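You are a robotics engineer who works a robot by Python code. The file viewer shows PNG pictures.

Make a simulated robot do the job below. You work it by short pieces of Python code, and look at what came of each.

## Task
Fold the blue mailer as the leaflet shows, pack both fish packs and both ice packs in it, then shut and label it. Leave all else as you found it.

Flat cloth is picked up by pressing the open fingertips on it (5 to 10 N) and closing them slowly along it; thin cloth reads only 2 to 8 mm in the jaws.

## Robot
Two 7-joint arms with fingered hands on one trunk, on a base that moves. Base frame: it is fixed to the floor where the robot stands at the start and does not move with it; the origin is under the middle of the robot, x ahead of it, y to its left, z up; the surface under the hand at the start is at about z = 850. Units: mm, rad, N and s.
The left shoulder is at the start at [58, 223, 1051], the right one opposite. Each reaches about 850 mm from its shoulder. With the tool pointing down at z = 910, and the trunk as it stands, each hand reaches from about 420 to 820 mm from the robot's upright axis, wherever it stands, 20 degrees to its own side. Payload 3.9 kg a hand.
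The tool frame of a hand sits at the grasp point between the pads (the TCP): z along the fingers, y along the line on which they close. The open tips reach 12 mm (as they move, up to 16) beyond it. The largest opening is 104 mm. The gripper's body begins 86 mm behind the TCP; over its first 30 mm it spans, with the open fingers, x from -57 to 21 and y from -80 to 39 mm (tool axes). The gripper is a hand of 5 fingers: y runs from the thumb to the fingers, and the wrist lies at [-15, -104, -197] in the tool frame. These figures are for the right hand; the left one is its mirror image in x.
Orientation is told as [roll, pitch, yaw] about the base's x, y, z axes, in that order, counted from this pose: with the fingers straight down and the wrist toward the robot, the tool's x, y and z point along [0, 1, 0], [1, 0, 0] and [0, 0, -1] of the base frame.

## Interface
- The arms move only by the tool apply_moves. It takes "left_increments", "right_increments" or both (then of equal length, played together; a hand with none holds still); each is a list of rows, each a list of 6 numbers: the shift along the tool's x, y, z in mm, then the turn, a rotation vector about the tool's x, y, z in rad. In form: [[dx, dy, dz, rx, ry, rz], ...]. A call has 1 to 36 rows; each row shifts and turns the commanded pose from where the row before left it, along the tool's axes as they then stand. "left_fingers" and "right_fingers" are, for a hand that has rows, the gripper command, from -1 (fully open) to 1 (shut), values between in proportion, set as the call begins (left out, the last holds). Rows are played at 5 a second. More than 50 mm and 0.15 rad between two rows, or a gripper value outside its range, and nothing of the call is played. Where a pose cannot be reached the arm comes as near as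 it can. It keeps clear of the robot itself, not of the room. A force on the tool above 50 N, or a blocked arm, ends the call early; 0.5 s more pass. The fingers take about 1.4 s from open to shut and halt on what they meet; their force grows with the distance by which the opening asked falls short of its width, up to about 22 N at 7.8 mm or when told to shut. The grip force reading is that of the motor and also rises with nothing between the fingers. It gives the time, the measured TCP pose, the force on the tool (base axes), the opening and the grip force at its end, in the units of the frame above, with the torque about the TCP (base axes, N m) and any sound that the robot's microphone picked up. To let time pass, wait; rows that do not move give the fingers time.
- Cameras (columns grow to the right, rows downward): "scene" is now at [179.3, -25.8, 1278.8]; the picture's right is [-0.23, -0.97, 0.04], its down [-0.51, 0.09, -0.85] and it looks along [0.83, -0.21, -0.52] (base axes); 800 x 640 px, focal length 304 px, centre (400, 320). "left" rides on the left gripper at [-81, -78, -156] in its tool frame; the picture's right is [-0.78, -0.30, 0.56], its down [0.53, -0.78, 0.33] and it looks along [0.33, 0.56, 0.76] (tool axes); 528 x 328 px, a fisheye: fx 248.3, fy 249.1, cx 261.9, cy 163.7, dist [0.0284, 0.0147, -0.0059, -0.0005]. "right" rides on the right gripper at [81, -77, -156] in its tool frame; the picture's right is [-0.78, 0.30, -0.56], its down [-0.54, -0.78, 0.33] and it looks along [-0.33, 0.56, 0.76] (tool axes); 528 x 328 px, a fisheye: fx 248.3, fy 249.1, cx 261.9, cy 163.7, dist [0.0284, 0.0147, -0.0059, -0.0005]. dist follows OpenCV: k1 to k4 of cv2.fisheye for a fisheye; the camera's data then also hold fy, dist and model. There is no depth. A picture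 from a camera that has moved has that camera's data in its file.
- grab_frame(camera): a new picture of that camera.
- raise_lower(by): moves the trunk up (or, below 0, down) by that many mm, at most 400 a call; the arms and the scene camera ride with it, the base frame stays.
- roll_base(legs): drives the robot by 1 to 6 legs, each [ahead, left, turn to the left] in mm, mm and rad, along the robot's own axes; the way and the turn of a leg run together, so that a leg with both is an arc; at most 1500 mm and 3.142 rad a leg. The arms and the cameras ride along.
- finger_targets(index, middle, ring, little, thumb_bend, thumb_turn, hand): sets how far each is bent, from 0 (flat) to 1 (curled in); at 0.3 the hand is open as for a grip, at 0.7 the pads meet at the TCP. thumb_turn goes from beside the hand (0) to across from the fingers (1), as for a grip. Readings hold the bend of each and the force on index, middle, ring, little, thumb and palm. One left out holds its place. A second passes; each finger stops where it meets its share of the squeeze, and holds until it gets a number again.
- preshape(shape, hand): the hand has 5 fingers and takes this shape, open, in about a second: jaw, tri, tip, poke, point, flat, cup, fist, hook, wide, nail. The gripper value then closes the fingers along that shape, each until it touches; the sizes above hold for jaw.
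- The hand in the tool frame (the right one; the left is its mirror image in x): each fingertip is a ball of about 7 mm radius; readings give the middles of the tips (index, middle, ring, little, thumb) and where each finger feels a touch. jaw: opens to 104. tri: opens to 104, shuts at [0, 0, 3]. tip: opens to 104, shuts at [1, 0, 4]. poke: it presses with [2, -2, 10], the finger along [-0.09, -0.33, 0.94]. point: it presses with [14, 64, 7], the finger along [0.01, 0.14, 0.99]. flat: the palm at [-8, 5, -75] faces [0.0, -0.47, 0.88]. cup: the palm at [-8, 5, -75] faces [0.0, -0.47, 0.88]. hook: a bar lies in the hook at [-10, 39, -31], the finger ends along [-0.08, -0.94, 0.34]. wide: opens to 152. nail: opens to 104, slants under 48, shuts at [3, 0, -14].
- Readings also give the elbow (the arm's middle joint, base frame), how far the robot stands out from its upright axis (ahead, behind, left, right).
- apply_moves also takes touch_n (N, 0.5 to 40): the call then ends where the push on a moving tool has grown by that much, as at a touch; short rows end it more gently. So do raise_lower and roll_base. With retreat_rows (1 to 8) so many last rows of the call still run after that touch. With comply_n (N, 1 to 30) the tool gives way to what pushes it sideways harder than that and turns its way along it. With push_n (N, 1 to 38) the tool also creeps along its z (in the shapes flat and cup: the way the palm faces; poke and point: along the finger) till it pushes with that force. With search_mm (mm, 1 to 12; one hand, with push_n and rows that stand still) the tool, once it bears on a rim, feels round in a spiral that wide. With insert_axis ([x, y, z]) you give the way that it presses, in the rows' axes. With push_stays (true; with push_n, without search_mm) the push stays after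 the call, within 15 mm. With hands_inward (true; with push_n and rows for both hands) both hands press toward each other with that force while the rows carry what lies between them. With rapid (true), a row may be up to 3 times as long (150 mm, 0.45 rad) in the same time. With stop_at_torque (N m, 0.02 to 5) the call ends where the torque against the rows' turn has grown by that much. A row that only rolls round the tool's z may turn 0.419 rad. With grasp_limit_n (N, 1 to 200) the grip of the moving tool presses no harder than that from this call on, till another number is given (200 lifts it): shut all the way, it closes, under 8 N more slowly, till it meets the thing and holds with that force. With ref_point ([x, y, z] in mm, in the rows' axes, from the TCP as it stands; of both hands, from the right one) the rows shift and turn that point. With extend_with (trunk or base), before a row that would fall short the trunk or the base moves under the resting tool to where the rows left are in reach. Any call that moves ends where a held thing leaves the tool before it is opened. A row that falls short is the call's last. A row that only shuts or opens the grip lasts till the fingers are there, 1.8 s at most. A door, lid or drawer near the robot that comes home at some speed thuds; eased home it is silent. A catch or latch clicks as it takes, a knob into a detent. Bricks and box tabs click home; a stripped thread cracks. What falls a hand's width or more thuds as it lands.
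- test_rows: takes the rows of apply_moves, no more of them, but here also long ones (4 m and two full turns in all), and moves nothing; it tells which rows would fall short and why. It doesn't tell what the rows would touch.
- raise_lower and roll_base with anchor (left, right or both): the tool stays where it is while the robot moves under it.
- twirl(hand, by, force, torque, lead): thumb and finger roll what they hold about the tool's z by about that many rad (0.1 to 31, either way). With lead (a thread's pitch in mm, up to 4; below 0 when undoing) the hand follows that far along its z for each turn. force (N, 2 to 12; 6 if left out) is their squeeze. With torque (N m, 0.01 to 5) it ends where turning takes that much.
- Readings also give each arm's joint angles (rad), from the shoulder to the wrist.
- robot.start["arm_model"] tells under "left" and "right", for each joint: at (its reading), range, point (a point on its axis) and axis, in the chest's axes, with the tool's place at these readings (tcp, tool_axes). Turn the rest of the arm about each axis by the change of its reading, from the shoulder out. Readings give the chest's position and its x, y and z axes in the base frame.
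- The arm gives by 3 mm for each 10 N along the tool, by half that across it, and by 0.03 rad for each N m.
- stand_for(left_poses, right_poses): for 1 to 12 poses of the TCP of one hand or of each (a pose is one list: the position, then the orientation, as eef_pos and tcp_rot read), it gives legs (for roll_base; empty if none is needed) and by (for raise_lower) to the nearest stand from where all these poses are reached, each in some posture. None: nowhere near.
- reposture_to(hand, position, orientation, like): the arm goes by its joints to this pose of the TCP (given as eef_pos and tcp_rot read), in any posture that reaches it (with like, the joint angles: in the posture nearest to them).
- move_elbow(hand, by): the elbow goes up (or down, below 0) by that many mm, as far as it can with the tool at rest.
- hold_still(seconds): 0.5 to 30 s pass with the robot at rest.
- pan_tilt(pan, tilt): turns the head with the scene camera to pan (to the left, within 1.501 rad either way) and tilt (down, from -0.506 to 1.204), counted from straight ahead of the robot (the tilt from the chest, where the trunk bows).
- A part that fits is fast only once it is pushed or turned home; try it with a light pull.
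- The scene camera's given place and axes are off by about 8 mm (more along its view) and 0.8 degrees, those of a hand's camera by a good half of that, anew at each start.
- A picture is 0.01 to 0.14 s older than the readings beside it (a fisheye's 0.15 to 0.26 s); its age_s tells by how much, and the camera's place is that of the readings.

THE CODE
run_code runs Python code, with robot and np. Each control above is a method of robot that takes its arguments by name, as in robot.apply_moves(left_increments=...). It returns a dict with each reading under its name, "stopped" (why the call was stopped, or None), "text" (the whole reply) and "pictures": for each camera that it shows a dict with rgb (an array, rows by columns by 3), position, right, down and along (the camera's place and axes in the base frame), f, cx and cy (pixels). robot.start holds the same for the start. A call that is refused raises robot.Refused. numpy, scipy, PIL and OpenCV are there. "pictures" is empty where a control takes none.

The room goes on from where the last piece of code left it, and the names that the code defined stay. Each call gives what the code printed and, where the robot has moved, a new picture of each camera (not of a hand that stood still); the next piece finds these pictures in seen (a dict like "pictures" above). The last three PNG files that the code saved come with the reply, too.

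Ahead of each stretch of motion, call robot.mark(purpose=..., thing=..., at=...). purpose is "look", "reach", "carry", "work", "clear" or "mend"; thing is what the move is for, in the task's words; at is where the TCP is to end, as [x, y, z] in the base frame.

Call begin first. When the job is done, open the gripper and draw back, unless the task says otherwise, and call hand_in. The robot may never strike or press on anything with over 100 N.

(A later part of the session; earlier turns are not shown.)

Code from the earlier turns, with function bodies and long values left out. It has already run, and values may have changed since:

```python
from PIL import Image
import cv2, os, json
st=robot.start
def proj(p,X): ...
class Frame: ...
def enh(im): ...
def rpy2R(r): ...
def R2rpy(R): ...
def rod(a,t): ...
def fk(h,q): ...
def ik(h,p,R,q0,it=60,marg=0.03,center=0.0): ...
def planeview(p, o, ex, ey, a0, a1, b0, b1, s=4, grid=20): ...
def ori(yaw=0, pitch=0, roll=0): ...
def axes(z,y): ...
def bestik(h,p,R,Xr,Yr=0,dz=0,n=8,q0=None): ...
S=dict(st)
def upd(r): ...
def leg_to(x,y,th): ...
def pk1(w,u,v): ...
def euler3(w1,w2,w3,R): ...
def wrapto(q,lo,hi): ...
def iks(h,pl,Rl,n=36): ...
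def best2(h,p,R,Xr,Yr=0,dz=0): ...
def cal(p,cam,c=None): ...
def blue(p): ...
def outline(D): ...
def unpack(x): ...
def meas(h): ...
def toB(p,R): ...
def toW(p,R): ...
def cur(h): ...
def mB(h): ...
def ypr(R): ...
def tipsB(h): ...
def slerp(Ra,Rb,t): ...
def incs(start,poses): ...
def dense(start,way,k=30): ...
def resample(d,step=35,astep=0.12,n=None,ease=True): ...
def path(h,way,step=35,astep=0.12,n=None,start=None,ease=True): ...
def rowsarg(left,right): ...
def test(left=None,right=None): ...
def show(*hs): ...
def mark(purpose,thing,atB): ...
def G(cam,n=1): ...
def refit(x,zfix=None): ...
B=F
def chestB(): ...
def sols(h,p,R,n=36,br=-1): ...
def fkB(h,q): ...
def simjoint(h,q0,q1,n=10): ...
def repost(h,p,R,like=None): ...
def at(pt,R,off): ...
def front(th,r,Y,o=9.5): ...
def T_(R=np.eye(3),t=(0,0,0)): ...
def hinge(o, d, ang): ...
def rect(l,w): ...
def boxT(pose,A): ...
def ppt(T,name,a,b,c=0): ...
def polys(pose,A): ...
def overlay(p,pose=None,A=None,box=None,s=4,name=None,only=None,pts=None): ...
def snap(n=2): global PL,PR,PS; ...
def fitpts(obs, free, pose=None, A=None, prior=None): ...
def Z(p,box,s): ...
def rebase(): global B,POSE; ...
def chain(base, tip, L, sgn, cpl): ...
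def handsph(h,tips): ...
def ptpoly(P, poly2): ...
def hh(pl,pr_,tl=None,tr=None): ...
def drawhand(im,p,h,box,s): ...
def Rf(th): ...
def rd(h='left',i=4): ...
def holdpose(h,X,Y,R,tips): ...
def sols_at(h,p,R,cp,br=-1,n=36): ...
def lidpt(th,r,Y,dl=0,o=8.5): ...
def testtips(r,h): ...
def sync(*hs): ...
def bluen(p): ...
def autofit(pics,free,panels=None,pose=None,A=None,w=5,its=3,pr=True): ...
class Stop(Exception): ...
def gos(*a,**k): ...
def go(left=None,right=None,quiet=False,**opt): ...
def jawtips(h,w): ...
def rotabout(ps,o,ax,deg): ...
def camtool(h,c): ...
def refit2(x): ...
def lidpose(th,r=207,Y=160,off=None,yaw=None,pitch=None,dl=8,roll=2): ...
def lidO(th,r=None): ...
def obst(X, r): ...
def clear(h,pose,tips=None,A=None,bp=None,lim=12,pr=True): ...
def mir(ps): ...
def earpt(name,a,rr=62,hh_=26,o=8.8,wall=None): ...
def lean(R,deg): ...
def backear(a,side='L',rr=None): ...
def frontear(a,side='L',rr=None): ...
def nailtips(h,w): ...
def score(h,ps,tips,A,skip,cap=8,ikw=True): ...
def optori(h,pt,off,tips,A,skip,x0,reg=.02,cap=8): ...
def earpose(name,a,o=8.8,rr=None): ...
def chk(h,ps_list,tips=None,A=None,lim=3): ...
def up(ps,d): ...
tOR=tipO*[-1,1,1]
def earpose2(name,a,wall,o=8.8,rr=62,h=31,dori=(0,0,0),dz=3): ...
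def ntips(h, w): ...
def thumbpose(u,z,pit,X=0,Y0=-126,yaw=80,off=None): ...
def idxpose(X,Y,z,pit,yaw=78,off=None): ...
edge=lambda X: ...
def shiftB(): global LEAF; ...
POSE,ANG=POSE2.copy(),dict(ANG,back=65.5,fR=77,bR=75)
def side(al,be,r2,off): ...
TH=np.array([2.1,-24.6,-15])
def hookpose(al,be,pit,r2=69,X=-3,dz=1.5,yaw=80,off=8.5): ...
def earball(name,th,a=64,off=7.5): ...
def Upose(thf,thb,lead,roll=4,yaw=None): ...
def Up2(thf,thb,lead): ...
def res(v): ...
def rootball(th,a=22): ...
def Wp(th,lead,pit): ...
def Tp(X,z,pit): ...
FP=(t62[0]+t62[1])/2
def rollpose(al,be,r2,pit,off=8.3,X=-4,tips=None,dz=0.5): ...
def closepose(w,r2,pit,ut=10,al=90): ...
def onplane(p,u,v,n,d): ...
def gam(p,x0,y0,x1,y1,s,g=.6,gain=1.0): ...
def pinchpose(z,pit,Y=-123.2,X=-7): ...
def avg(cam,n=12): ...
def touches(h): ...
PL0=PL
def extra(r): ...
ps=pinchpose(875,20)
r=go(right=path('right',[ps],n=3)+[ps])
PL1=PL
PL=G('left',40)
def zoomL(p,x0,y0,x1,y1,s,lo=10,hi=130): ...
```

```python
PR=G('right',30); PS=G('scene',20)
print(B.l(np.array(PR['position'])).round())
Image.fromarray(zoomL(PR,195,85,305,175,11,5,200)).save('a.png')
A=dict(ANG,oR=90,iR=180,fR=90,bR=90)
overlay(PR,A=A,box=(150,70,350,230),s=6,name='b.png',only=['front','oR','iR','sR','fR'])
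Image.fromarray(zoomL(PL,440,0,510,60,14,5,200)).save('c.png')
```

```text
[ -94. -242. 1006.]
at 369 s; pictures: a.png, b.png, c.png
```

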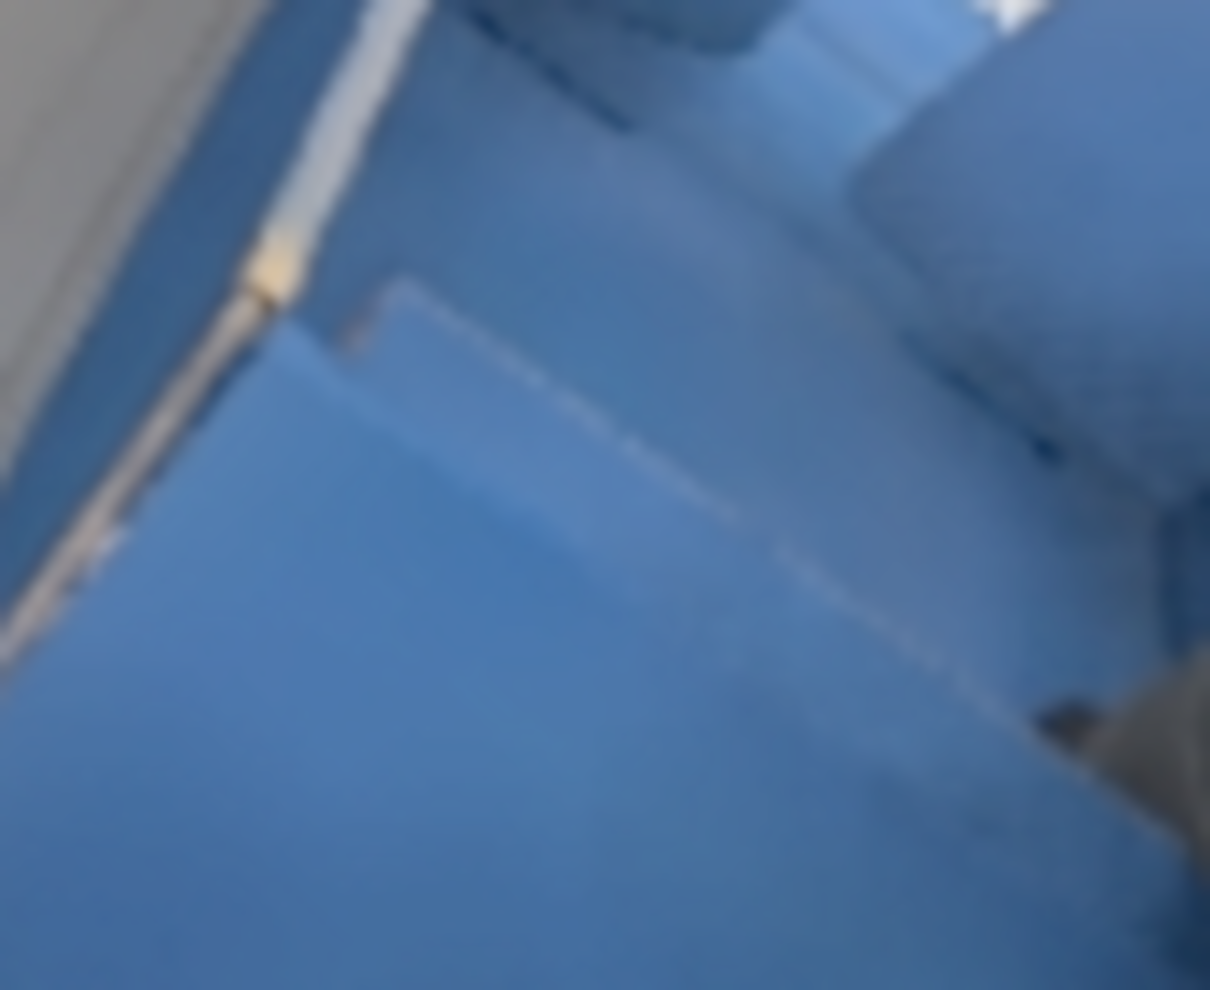

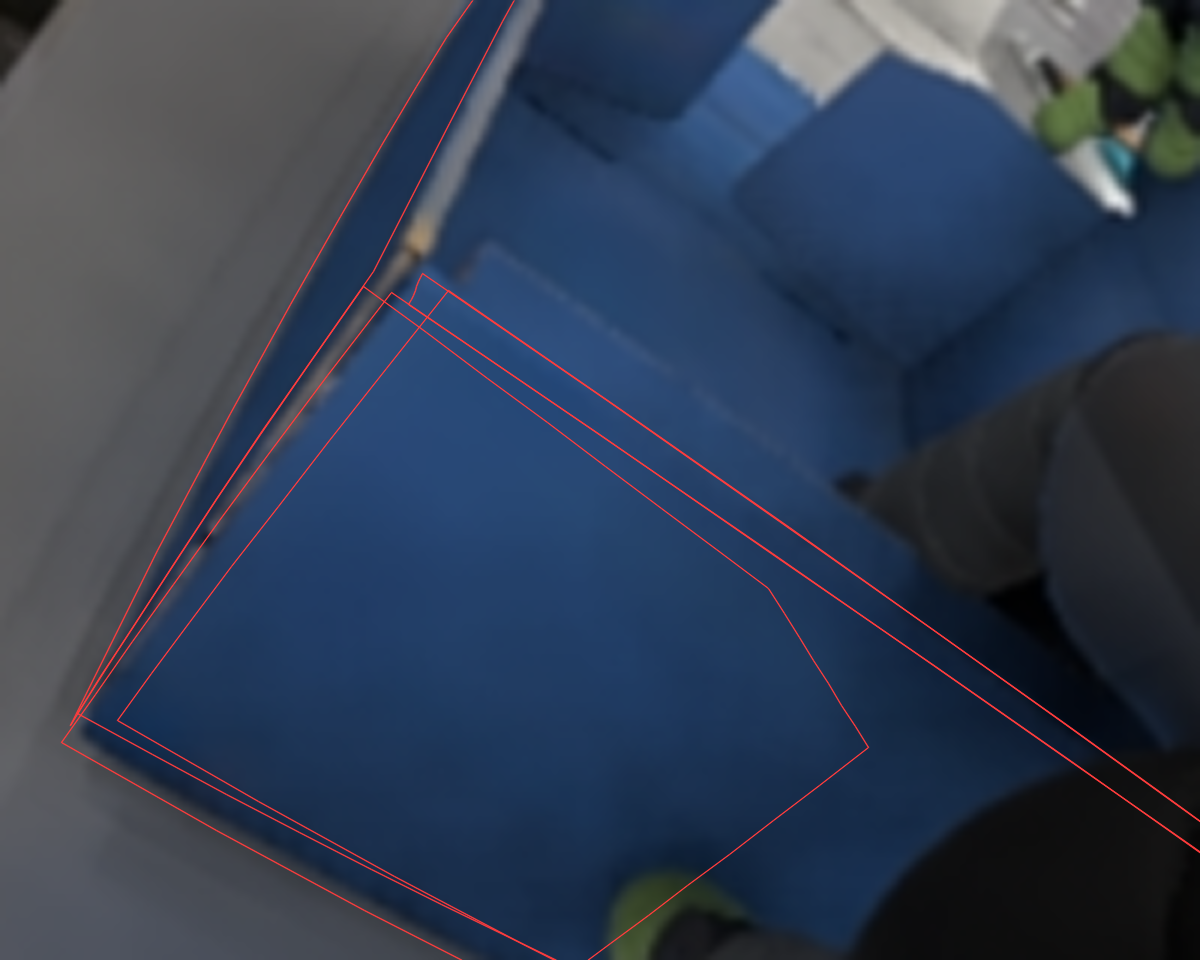

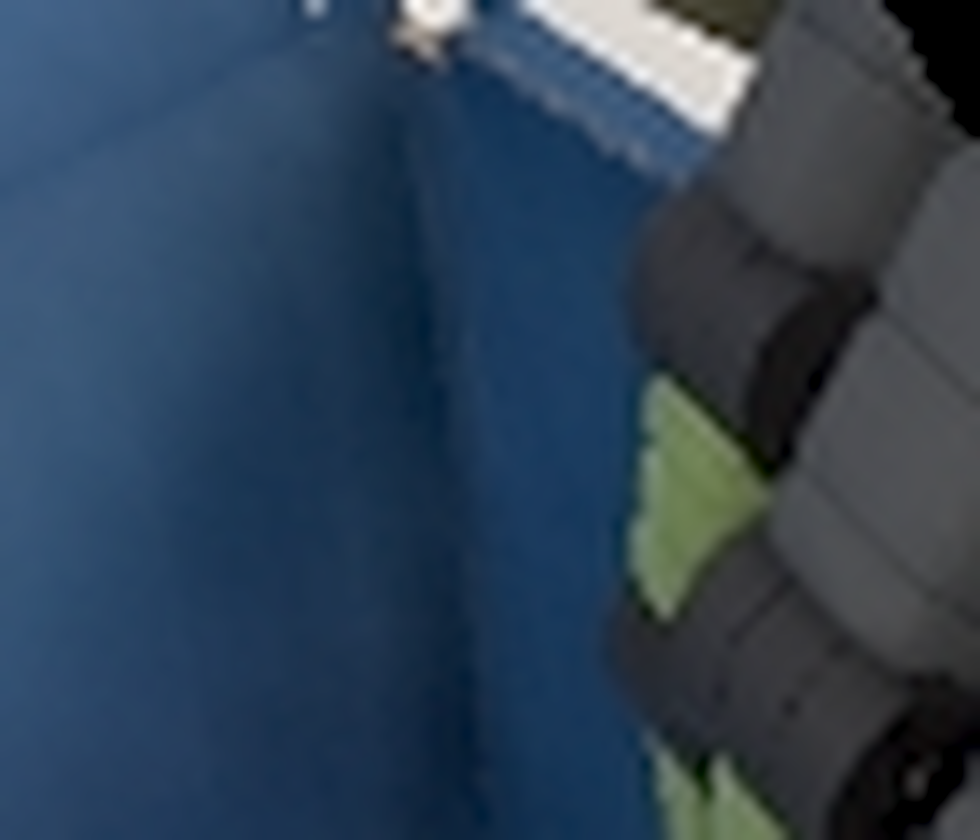

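```python
mark('work','right inner wall of the mailer',(-7,-125,866))
ps=pinchpose(862,25,Y=-122.5)
r=go(right=path('right',[ps],n=5)+[ps]); touches('right'); print(S['right_bend'], (np.array(S['right_wrist_torque'])@B.R).round(2))
PL1=PL; PL=G('left',30); PR1=PR; PR=G('right',20)
Image.fromarray(np.hstack([zoomL(PL1,476,72,516,116,16,5,110),zoomL(PL,476,72,516,116,16,5,110)])).save('a.png')
Image.fromarray(zoomL(PR,195,85,305,175,11,5,200)).save('b.png')
```

```text
t 369.9 stopped: None
right pos [  -7.  -126.   881.9] ypr [88.6 23.  -0.2] err [-0.  -1.7 17.4] 2.2 F [-3.6 -0.9 36.8] w 5.6 ff [24.0, 6.8, 7.2, 5.3, 40.3, 0.0] q [ 0.43  1.16 -0.56  1.83  2.16 -1.07 -1.3 ]
   i [ -16.  -119.9  933.9]   m [   5.  -119.1  885.8]   r [  21.6 -118.8  888.4]   l [  42.5 -120.1  935.5]   T [  -7.3 -128.8  878.2]
[0.69, 0.69, 0.67, 0.59, 0.65, 1.0] [-1.39 -0.02  0.35]
at 370 s; pictures: scene, right, a.png, b.png
```

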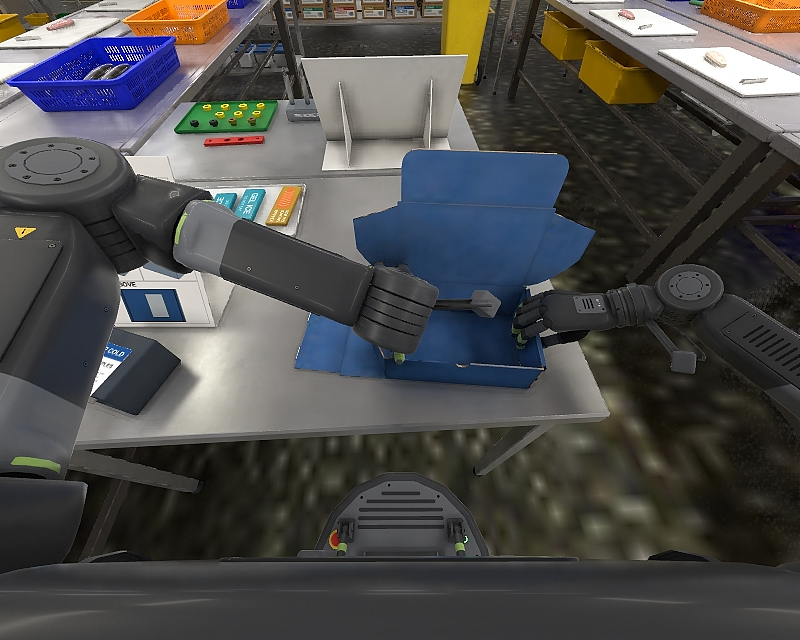

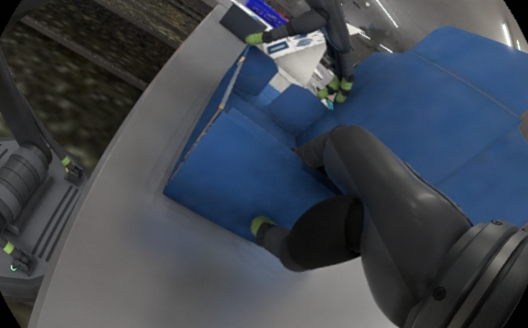

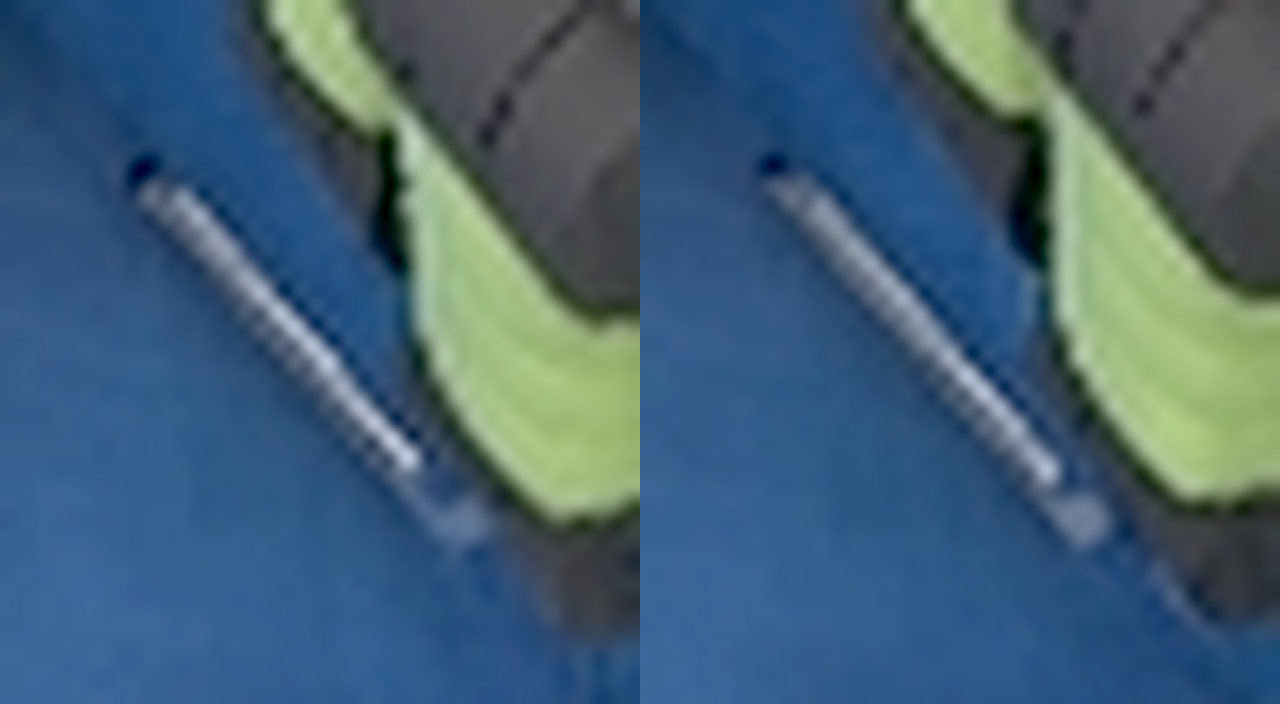

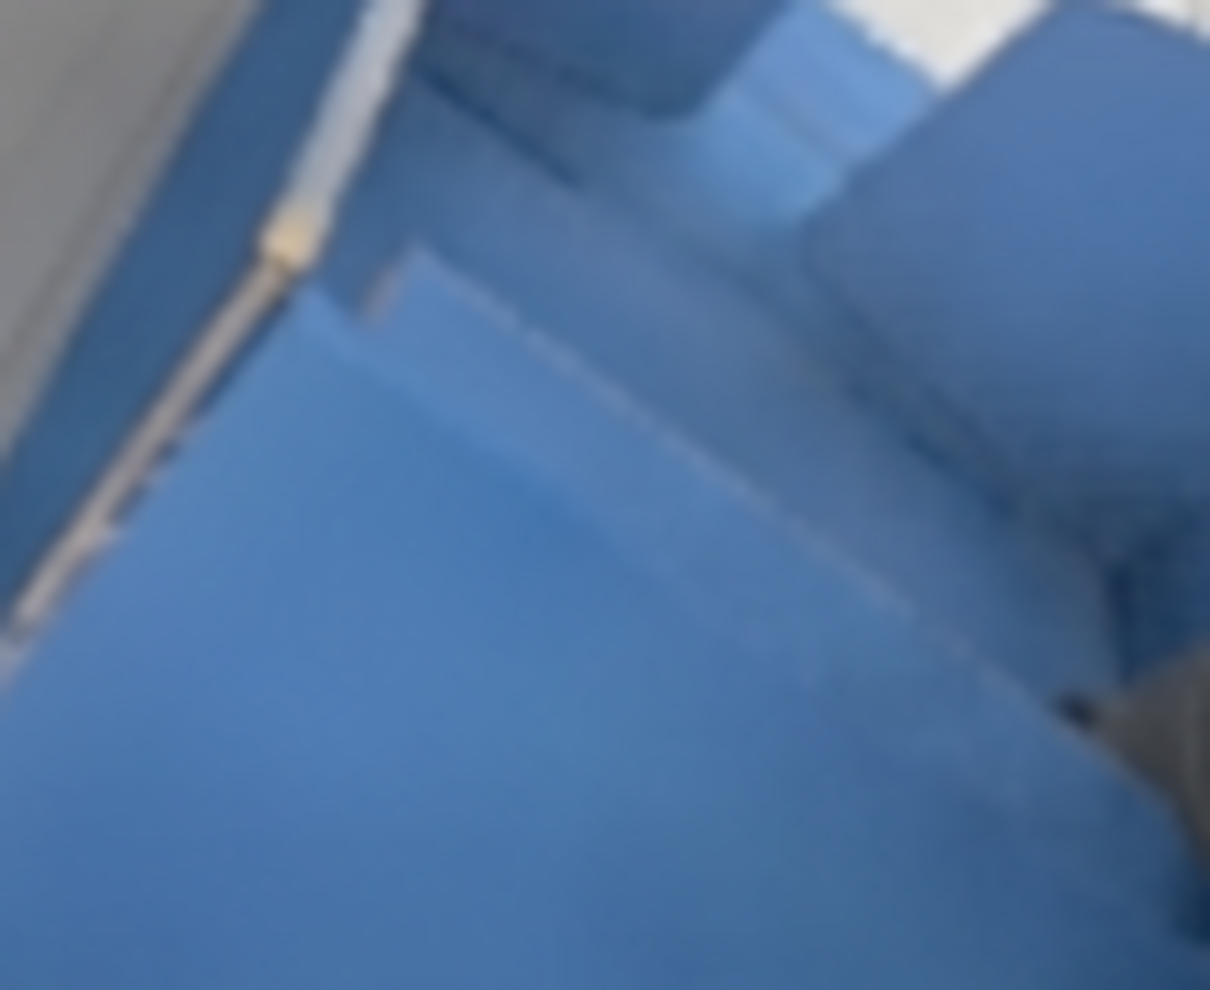

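```python
TW=np.array([2.8,-82.2,-13.])
easeR=pinchpose(877,17)
for y,pt,ro in [(10,25,-15),(10,25,-25),(0,25,-25),(-15,25,-20),(20,25,-20),(-30,30,-10)]:
    R=ori(y,pt,ro); ps=at((-53,-121.5,941),R,TW)
    W=np.array(S['left_fingertips'])@R.T+ps[0]
    print((y,pt,ro),'tcp',ps[0].round(),'cam',(ps[0]+R@[-81,-78,-156]).round(),'wrist',(ps[0]+R@[15,-104,-197]).round(),'palm',(ps[0]+R@[8,5,-75]).round(),'idx',W[0].round(),'mid',W[1].round())
    L=path('left',[up(cur('left'),30),up(ps,18),ps])
    test(left=L,right=path('right',[easeR],n=len(L)))
```

```text
(10, 25, -15) tcp [  26. -114.  965.] cam [-108. -176. 1088.] wrist [-155.  -79. 1090.] palm [  -3.  -91. 1031.] idx [  94. -104. 1013.] mid [ 81. -95. 987.]
every row is in reach
left fingertips at the last pose, as now bent (base frame): [[626.0, -490.0, 1014.0], [617.0, -476.0, 987.0], [638.0, -459.0, 1009.0], [631.0, -435.0, 1019.0], [486.0, -443.0, 940.0]]
right fingertips at the last pose, as now bent (base frame): [[526.0, -452.0, 881.0], [540.0, -461.0, 883.0], [557.0, -468.0, 884.0], [573.0, -468.0, 898.0], [522.0, -473.0, 876.0]]
(10, 25, -25) tcp [  26. -116.  966.] cam [-115. -148. 1092.] wrist [-155.  -49. 1078.] palm [  -3.  -81. 1027.] idx [  93. -103. 1014.] mid [ 82. -98. 987.]
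every row is in reach
left fingertips at the last pose, as now bent (base frame): [[625.0, -490.0, 1015.0], [617.0, -479.0, 986.0], [639.0, -460.0, 1005.0], [635.0, -434.0, 1012.0], [486.0, -443.0, 940.0]]
right fingertips at the last pose, as now bent (base frame): [[526.0, -452.0, 881.0], [540.0, -461.0, 883.0], [557.0, -468.0, 884.0], [573.0, -468.0, 898.0], [522.0, -473.0, 876.0]]
(0, 25, -25) tcp [  26. -130.  966.] cam [-119. -137. 1092.] wrist [-141.  -33. 1078.] palm [   3.  -91. 1027.] idx [  94. -129. 1014.] mid [  84. -121.  987.]
every row is in reach
left fingertips at the last pose, as now bent (base frame): [[615.0, -513.0, 1015.0], [608.0, -502.0, 987.0], [634.0, -487.0, 1005.0], [634.0, -460.0, 1012.0], [486.0, -444.0, 940.0]]
right fingertips at the last pose, as now bent (base frame): [[526.0, -452.0, 881.0], [540.0, -461.0, 883.0], [557.0, -468.0, 884.0], [573.0, -468.0, 898.0], [522.0, -473.0, 876.0]]
(-15, 25, -20) tcp [  22. -149.  966.] cam [-124. -133. 1091.] wrist [-122.  -26. 1085.] palm [   7. -111. 1029.] idx [  88. -167. 1014.] mid [  80. -155.  987.]
every row is in reach
left fingertips at the last pose, as now bent (base frame): [[593.0, -545.0, 1014.0], [590.0, -531.0, 986.0], [617.0, -523.0, 1007.0], [623.0, -498.0, 1016.0], [486.0, -444.0, 940.0]]
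right fingertips at the last pose, as now bent (base frame): [[526.0, -453.0, 881.0], [540.0, -461.0, 883.0], [557.0, -468.0, 884.0], [573.0, -468.0, 899.0], [522.0, -473.0, 876.0]]
(20, 25, -20) tcp [  24. -101.  966.] cam [-104. -172. 1091.] wrist [-164.  -83. 1085.] palm [ -10.  -78. 1029.] idx [  88.  -78. 1014.] mid [ 75. -73. 987.]
every row is in reach
left fingertips at the last pose, as now bent (base frame): [[632.0, -465.0, 1014.0], [621.0, -454.0, 986.0], [639.0, -432.0, 1007.0], [629.0, -409.0, 1015.0], [487.0, -443.0, 940.0]]
right fingertips at the last pose, as now bent (base frame): [[525.0, -453.0, 881.0], [540.0, -461.0, 883.0], [557.0, -468.0, 884.0], [573.0, -469.0, 899.0], [522.0, -473.0, 877.0]]
(-30, 30, -10) tcp [  11. -165.  971.] cam [-146. -134. 1078.] wrist [-125.  -29. 1085.] palm [  -6. -130. 1037.] idx [  65. -199. 1025.] mid [  63. -184.  999.]
every row is in reach
left fingertips at the last pose, as now bent (base frame): [[559.0, -565.0, 1026.0], [564.0, -549.0, 999.0], [588.0, -547.0, 1024.0], [596.0, -524.0, 1035.0], [486.0, -444.0, 940.0]]
right fingertips at the last pose, as now bent (base frame): [[526.0, -453.0, 881.0], [540.0, -461.0, 883.0], [557.0, -468.0, 884.0], [573.0, -468.0, 899.0], [522.0, -473.0, 876.0]]
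at 370 s; pictures: scene
```

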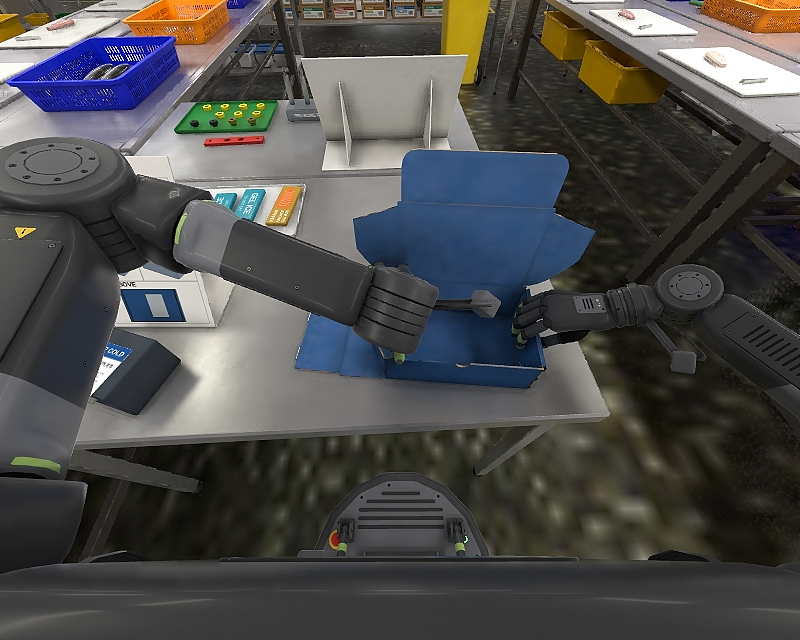

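```python
A=dict(ANG,oR=90,iR=180,fR=90,bR=90)
for y,pt,ro in [(10,25,-15),(10,25,-25),(20,25,-20),(20,18,-15),(30,20,-15),(25,30,-15),(20,12,-12)]:
    R=ori(y,pt,ro); ps=at((-53,-121.5,941),R,TW)
    print((y,pt,ro),hh(ps,pinchpose(880,17)),hh(ps,mB('right')),end=' '); clear('left',ps,A=A,lim=20)
```

```text
(10, 25, -15) (17, 'thumb2', 'palm') (17, 'thumb3', 'index1')    left lid/index3:-8, lid/ring3:-8, sR/thumb3:-3, iR/thumb3:-3, oR/thumb3:-1, lid/index2:1, fR/thumb3:2, lid/middle3:2, lid/ring2:3
(10, 25, -25) (18, 'thumb2', 'palm') (17, 'thumb3', 'index1')    left lid/index3:-8, lid/ring3:-7, sR/thumb3:-4, iR/thumb3:-4, oR/thumb3:-1, lid/ring2:1, lid/middle3:1, fR/thumb3:1, lid/index2:1
(20, 25, -20) (19, 'thumb2', 'palm') (18, 'thumb3', 'index1')    left sR/thumb3:-3, iR/thumb3:-3, lid/index3:-3, oR/thumb3:-1, fR/thumb3:2, lid/ring3:2, lid/index2:7, lid/middle3:8, lid/middle2:11
(20, 18, -15) (15, 'thumb2', 'palm') (16, 'thumb2', 'index1')    left lid/index3:-8, lid/ring3:-5, lid/index2:-5, sR/thumb3:-4, iR/thumb3:-4, oR/thumb3:-1, fR/thumb3:1, lid/middle3:2, lid/middle2:4
(30, 20, -15) (18, 'thumb2', 'palm') (18, 'thumb3', 'index1')    left sR/thumb3:-3, iR/thumb3:-3, oR/thumb3:-1, lid/index3:0, fR/thumb3:2, lid/index2:8, lid/ring3:12, lid/middle3:15, sR/thumb2:16
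(25, 30, -15) (21, 'thumb3', 'index1') (18, 'thumb3', 'index1')    left sR/thumb3:-3, iR/thumb3:-3, oR/thumb3:-1, fR/thumb3:2, lid/index3:9, sR/thumb2:15, iR/thumb2:15, oR/thumb2:17, lid/ring3:18
(20, 12, -12) (10, 'thenar', 'palm') (13, 'thumb2', 'index1')    left lid/index2:-8, lid/ring3:-7, lid/index3:-5, sR/thumb3:-4, iR/thumb3:-4, lid/ring2:-3, lid/middle2:-2, lid/middle3:-2, oR/thumb3:-1
at 370 s; pictures: none, as the robot has not moved
```

```python
R=ori(33,30,-15); TWp=at((-53,-121.5,941),R,TW)
mid1=at((-92,92,962),ori(14,14,-2),TW)
mid2=at((-66,-70,972),ori(30,28,-12),TW)
L=path('left',[mid1,mid2,up(TWp,16),up(TWp,4)],step=40)
wide=np.array([[-5.8,85,-14],[11,86,-13],[28,84.4,-16],[45,78,-36.8],[2.8,-84,-13]])
chk('left',L,tips=wide,A=A,lim=2); print(len(L),[hh(l,mB('right'),tl=wide)[0] for l in L])
Rr=path('right',[easeR],n=4); Rr=Rr+[easeR]*(len(L)-len(Rr))
test(left=L,right=Rr)
mark('reach','top of the right wall of the mailer',TWp[0])
r=go(left=L,right=Rr,left_fingers=-1,right_fingers=1,grasp_limit_n=12); touches('right'); touches('left'); print(tipsB('left')[4].round(1))
snap(10)
Image.fromarray(gam(PL,0,0,528,328,2.2,.7)).save('a.png'); Image.fromarray(gam(PR,130,20,400,240,4,.7)).save('b.png')
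```

```text
chk left 0 {'front/thumb3': -1}
  chk left 6 {'lid/index3': 2}
  chk left 7 {'sR/thumb3': 1, 'iR/thumb3': 1}
8 [154, 174, 156, 118, 81, 44, 5, 15]
left hand would fall short: row 7, 8 (row 7: joint 2, 6 at its end (1 is at the shoulder); short by 10.0 mm and 0.017 rad; no clear posture reaches the last pose from here; it does with the base -100.0 mm ahead and 0.0 to the left; it does with the tool turned by [0.0, 0.262, -0.052] rad about the base axes; with extend_with the robot looks for a place from which the rows are in reach)
left fingertips at the last pose, as now bent (base frame): [[631.0, -431.0, 1030.0], [621.0, -421.0, 1002.0], [631.0, -397.0, 1026.0], [614.0, -377.0, 1035.0], [492.0, -441.0, 944.0]]
right fingertips at the last pose, as now bent (base frame): [[525.0, -453.0, 881.0], [540.0, -461.0, 883.0], [557.0, -468.0, 884.0], [572.0, -468.0, 899.0], [522.0, -473.0, 876.0]]
t 372.5 stopped: None
  > left hand out of reach, approached as far as the arm can: row 7 (row 7: joint 2, 6 at its end (1 is at the shoulder); short by 10.0 mm and 0.017 rad)
  > heard: click, click
left pos [ 24.5 -62.6 989. ] ypr [ 31.8  29.3 -14.2] err [ 5.5 18.  13.1] 1.2 F [-0.4  0.2 -0.5] w 151.7 ff [0.0, 0.1, 0.1, 0.0, 0.0, 0.1] q [ 1.76 -0.4  -1.85  1.63  0.77 -2.01  2.44]
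right pos [  -7.3 -125.8  879.3] ypr [88.  16.7  0.6] err [-0.3 -1.2 -0.4] 0.3 F [-0.3  0.2 -0.6] w 15.9 ff [5.4, 0.9, 1.0, 0.1, 7.5, 0.1] q [ 0.52  1.18 -0.64  1.89  2.03 -1.06 -1.15]
   i [ -13.4 -115.9  879.5]   m [   4.  -117.1  880.8]   r [  19.5 -119.1  884.2]   T [  -9.3 -125.9  876.9]
   m [  73.9  -25.2 1010.9]   T [-40.7 -96.3 954.2]
[ -46.2 -102.   961. ]
at 372 s; pictures: scene, right, left, a.png, b.png
```

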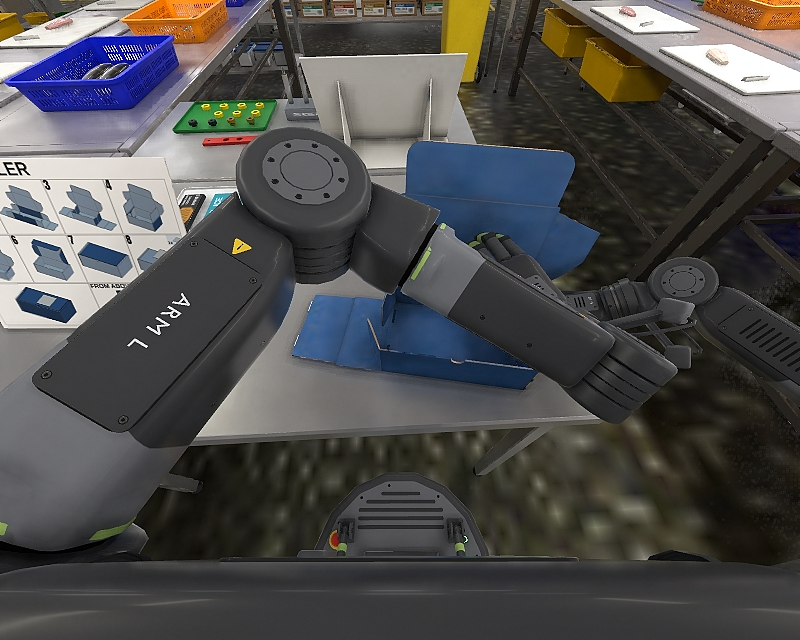

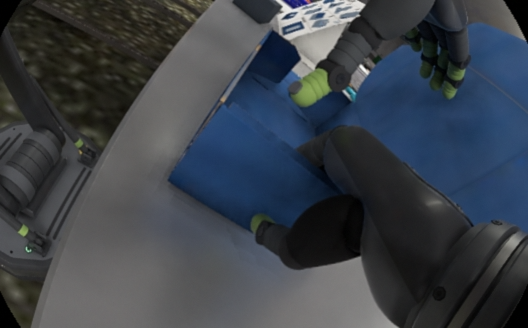

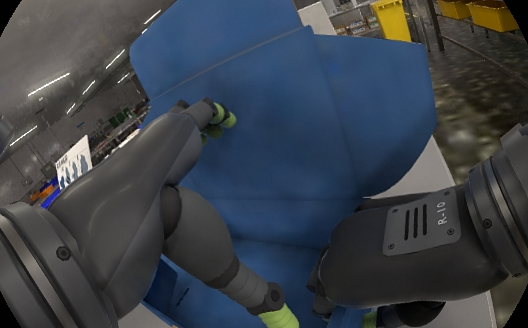

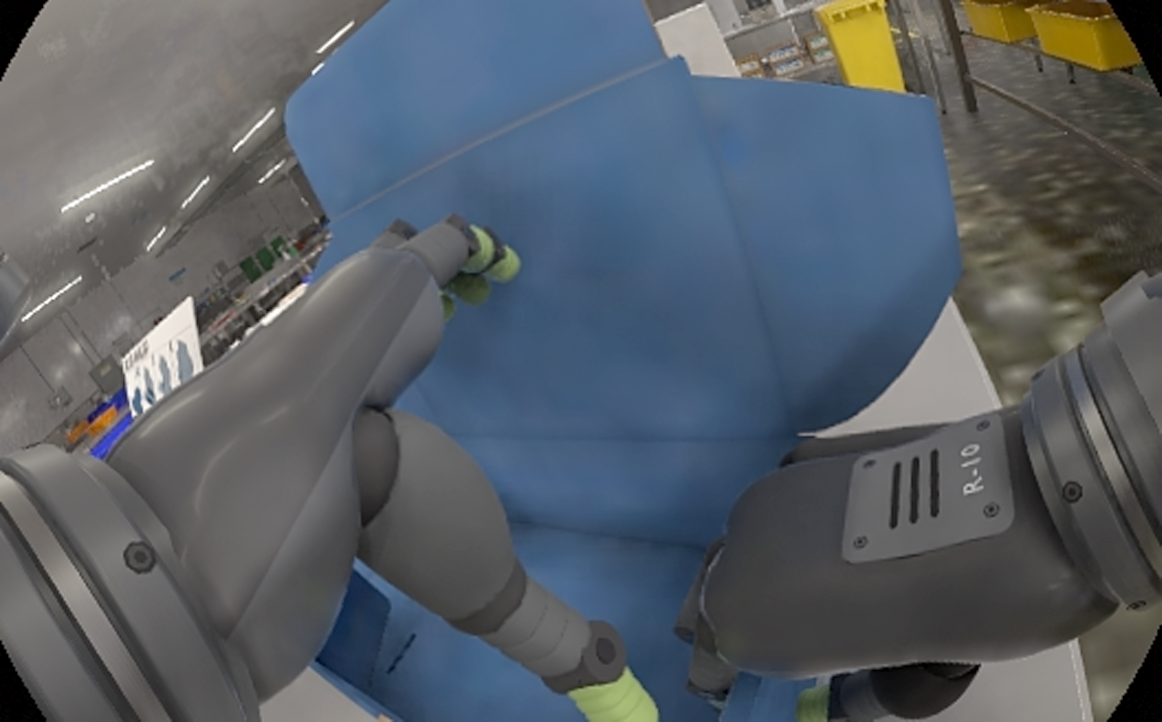

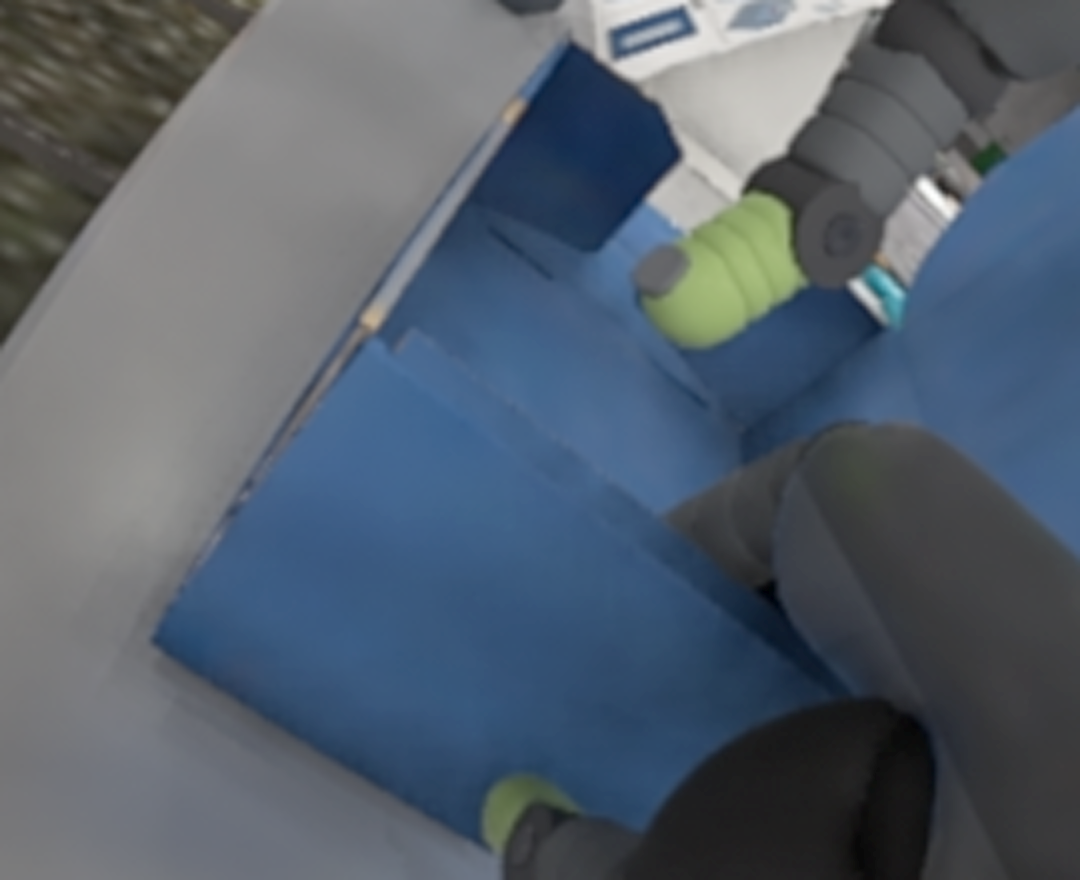

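```python
sync()
ANG.update(oR=90,iR=180,fR=90,bR=90,front=90,back=90)
print(TH, tOR, FP)
overlay(PS,box=(260,110,640,430),s=3,name='a.png')
overlay(PR,s=2.2,name='b.png'); overlay(PL,s=2.2,name='c.png')
```

```text
[  2.1 -24.6 -15. ] [[  0.3  57.9   2.1]
 [ -8.9  -3.1 -45.9]
 [-25.1  -6.5 -53. ]
 [-36.5  -8.9 -56.6]
 [ -0.3 -58.9   2.4]] [-2.5 38.   4. ]
at 372 s; pictures: scene, a.png, b.png, c.png
```

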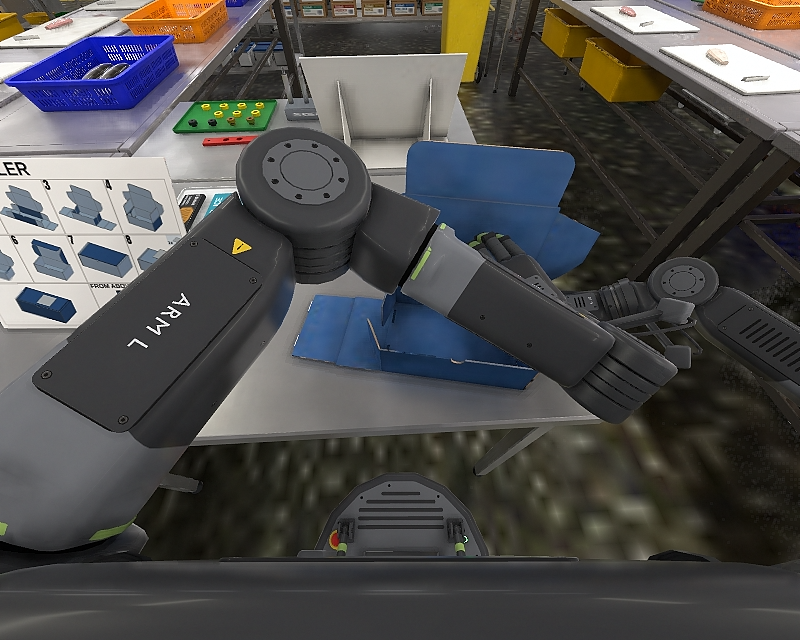

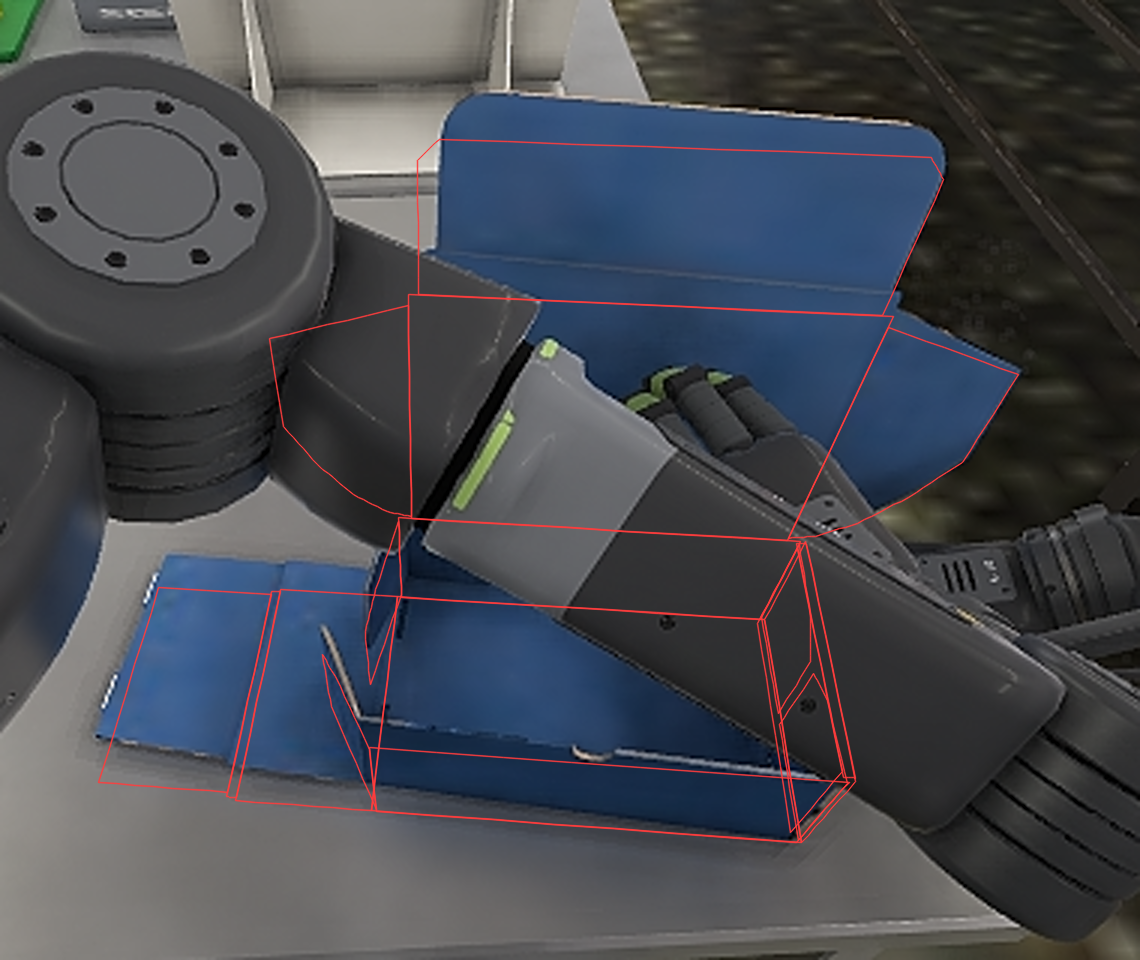

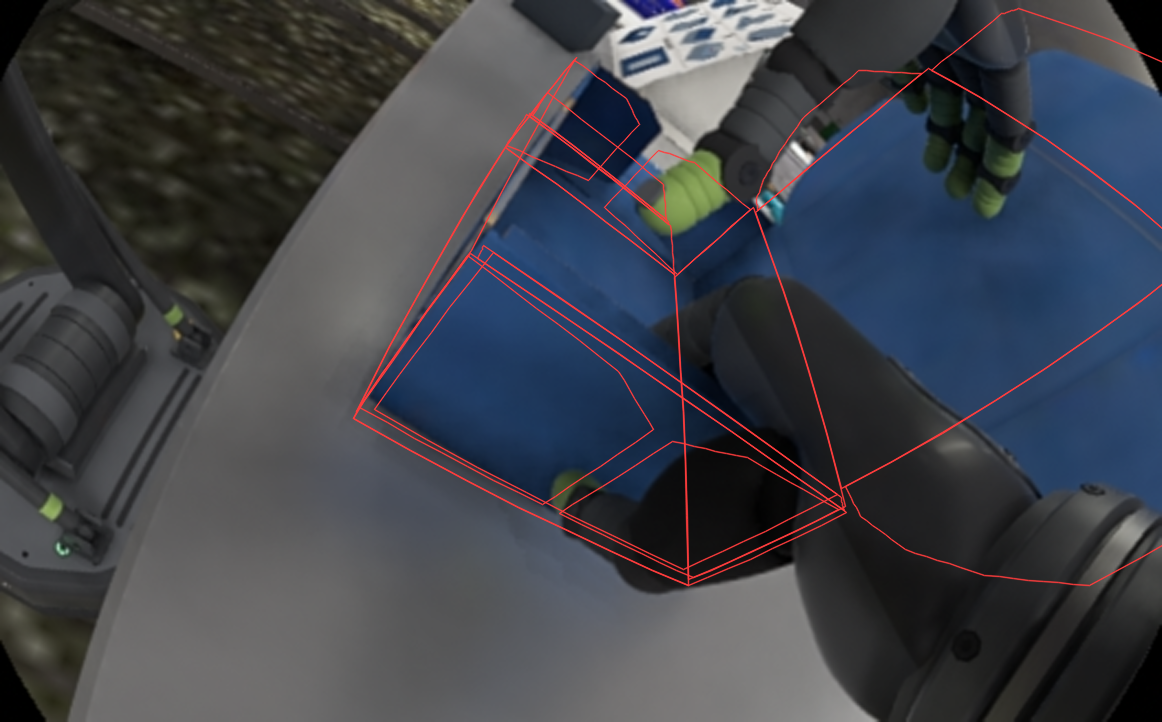

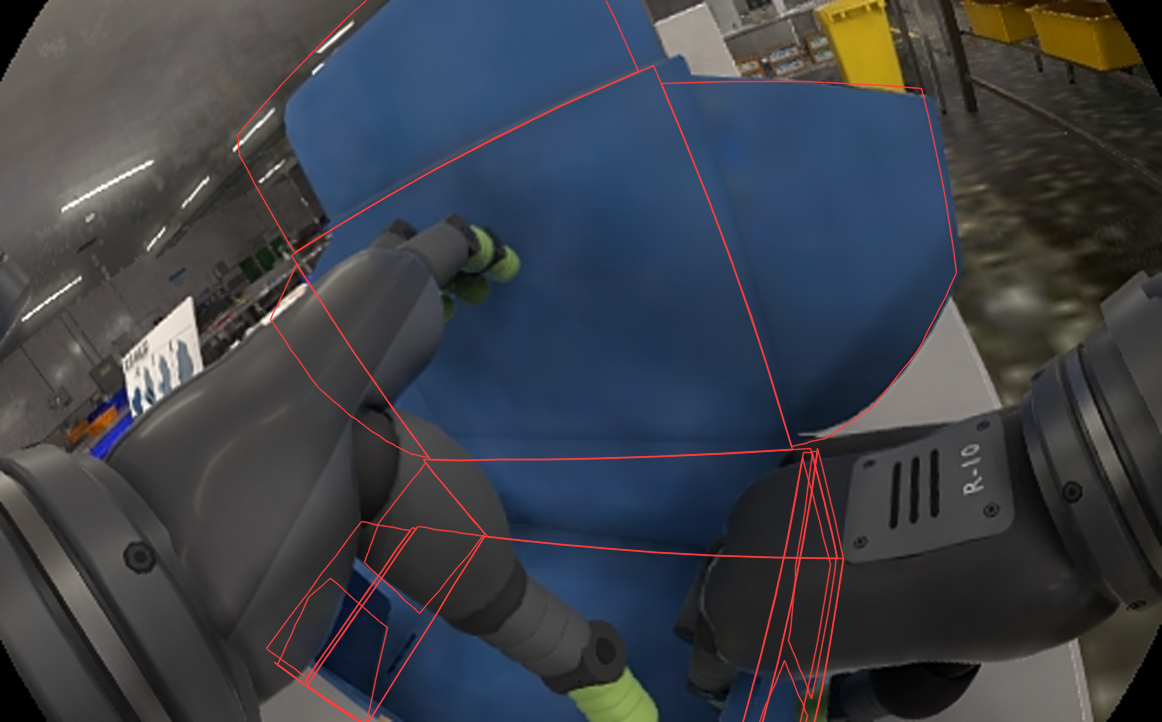

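```python
P0=np.array([0,0,858,0,0,3.]); A0=dict(ANG,oL=-1,iL=0)
obs=[(PS,260+97/3,110+737/3,'iL',80,75),(PS,260+165/3,110+556/3,'iL',80,-75),(PS,260+798/3,110+837/3,'base',-80,-126),(PS,260+358/3,110+716/3,'front',81,-123),(PS,260+1020/3,110+372/3,'dR',72,127),
     (PR,370/2.2,398/2.2,'oR',0,-80),(PR,490/2.2,230/2.2,'oR',82,-80),(PL,933/2.2,97/2.2,'dR',72,127),(PL,682/2.2,57/2.2,'lid',156,-115)]
T,_=boxT(P0,A0)
for p,u,v,n,a,b in obs: print(n,ppt(T,n,a,b).round(), (proj(p,B.w(ppt(T,n,a,b)))-[u,v]).round(1))
P1,A1=fitpts(obs,['x','y','z','yaw','pitch','roll','oL','lid'],P0,A0)
P2,A2=autofit([PS,PR,PL],['x','y','z','yaw','pitch','roll','oL','lid','tuck'],None,P1,A1,w=4)
overlay(PS,P2,A2,box=(260,110,640,430),s=3,name='a.png')
overlay(PR,P2,A2,s=2.2,name='b.png'); overlay(PL,P2,A2,s=2.2,name='c.png')
T,_=boxT(P2,A2); print([ppt(T,'iL',80,b).round(1) for b in(-75,0,75)],[ppt(T,'base',a,b).round(1) for a,b in[(-80,-126),(80,-126),(-80,126),(80,126)]])
```

```text
iL [-75. 294. 870.] [-2.6 10.5]
iL [ 75. 294. 870.] [-4.2  4.9]
base [ -80. -126.  851.] [1.1 1.9]
front [-80. 119. 945.] [6.3 6.9]
dR [  84. -198. 1057.] [5.7 3. ]
oR [ -80. -126.  851.] [-7.4  8.8]
oR [ -80. -130.  933.] [-10.6  14.8]
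dR [  84. -198. 1057.] [12.5 -2.6]
lid [  85. -127. 1090.] [ 3.3 -3.3]
{'x': 6.8, 'y': 3.6, 'z': 853.6, 'yaw': -3.3, 'pitch': 1.8, 'roll': 0.7, 'oL': 0.7, 'lid': -4.0} res [1.5 0.5 3.1 0.9 0.2 2.5 2.2 2.9 1.6]
autofit 65 med 0.29 {'x': 12.6, 'y': 8.1, 'z': 853.1, 'yaw': -3.6, 'pitch': -0.4, 'roll': 2.0, 'oL': -4.4, 'lid': -5.2, 'tuck': -3.6}
[array([106. , 296.6, 851.1]), array([ 31.1, 301.3, 850.5]), array([-43.7, 306.1, 849.9])] [array([ -75.2, -112.5,  848.2]), array([  84.5, -122.6,  849.4]), array([-59.4, 138.9, 856.9]), array([100.3, 128.8, 858.1])]
at 372 s; pictures: a.png, b.png, c.png
```

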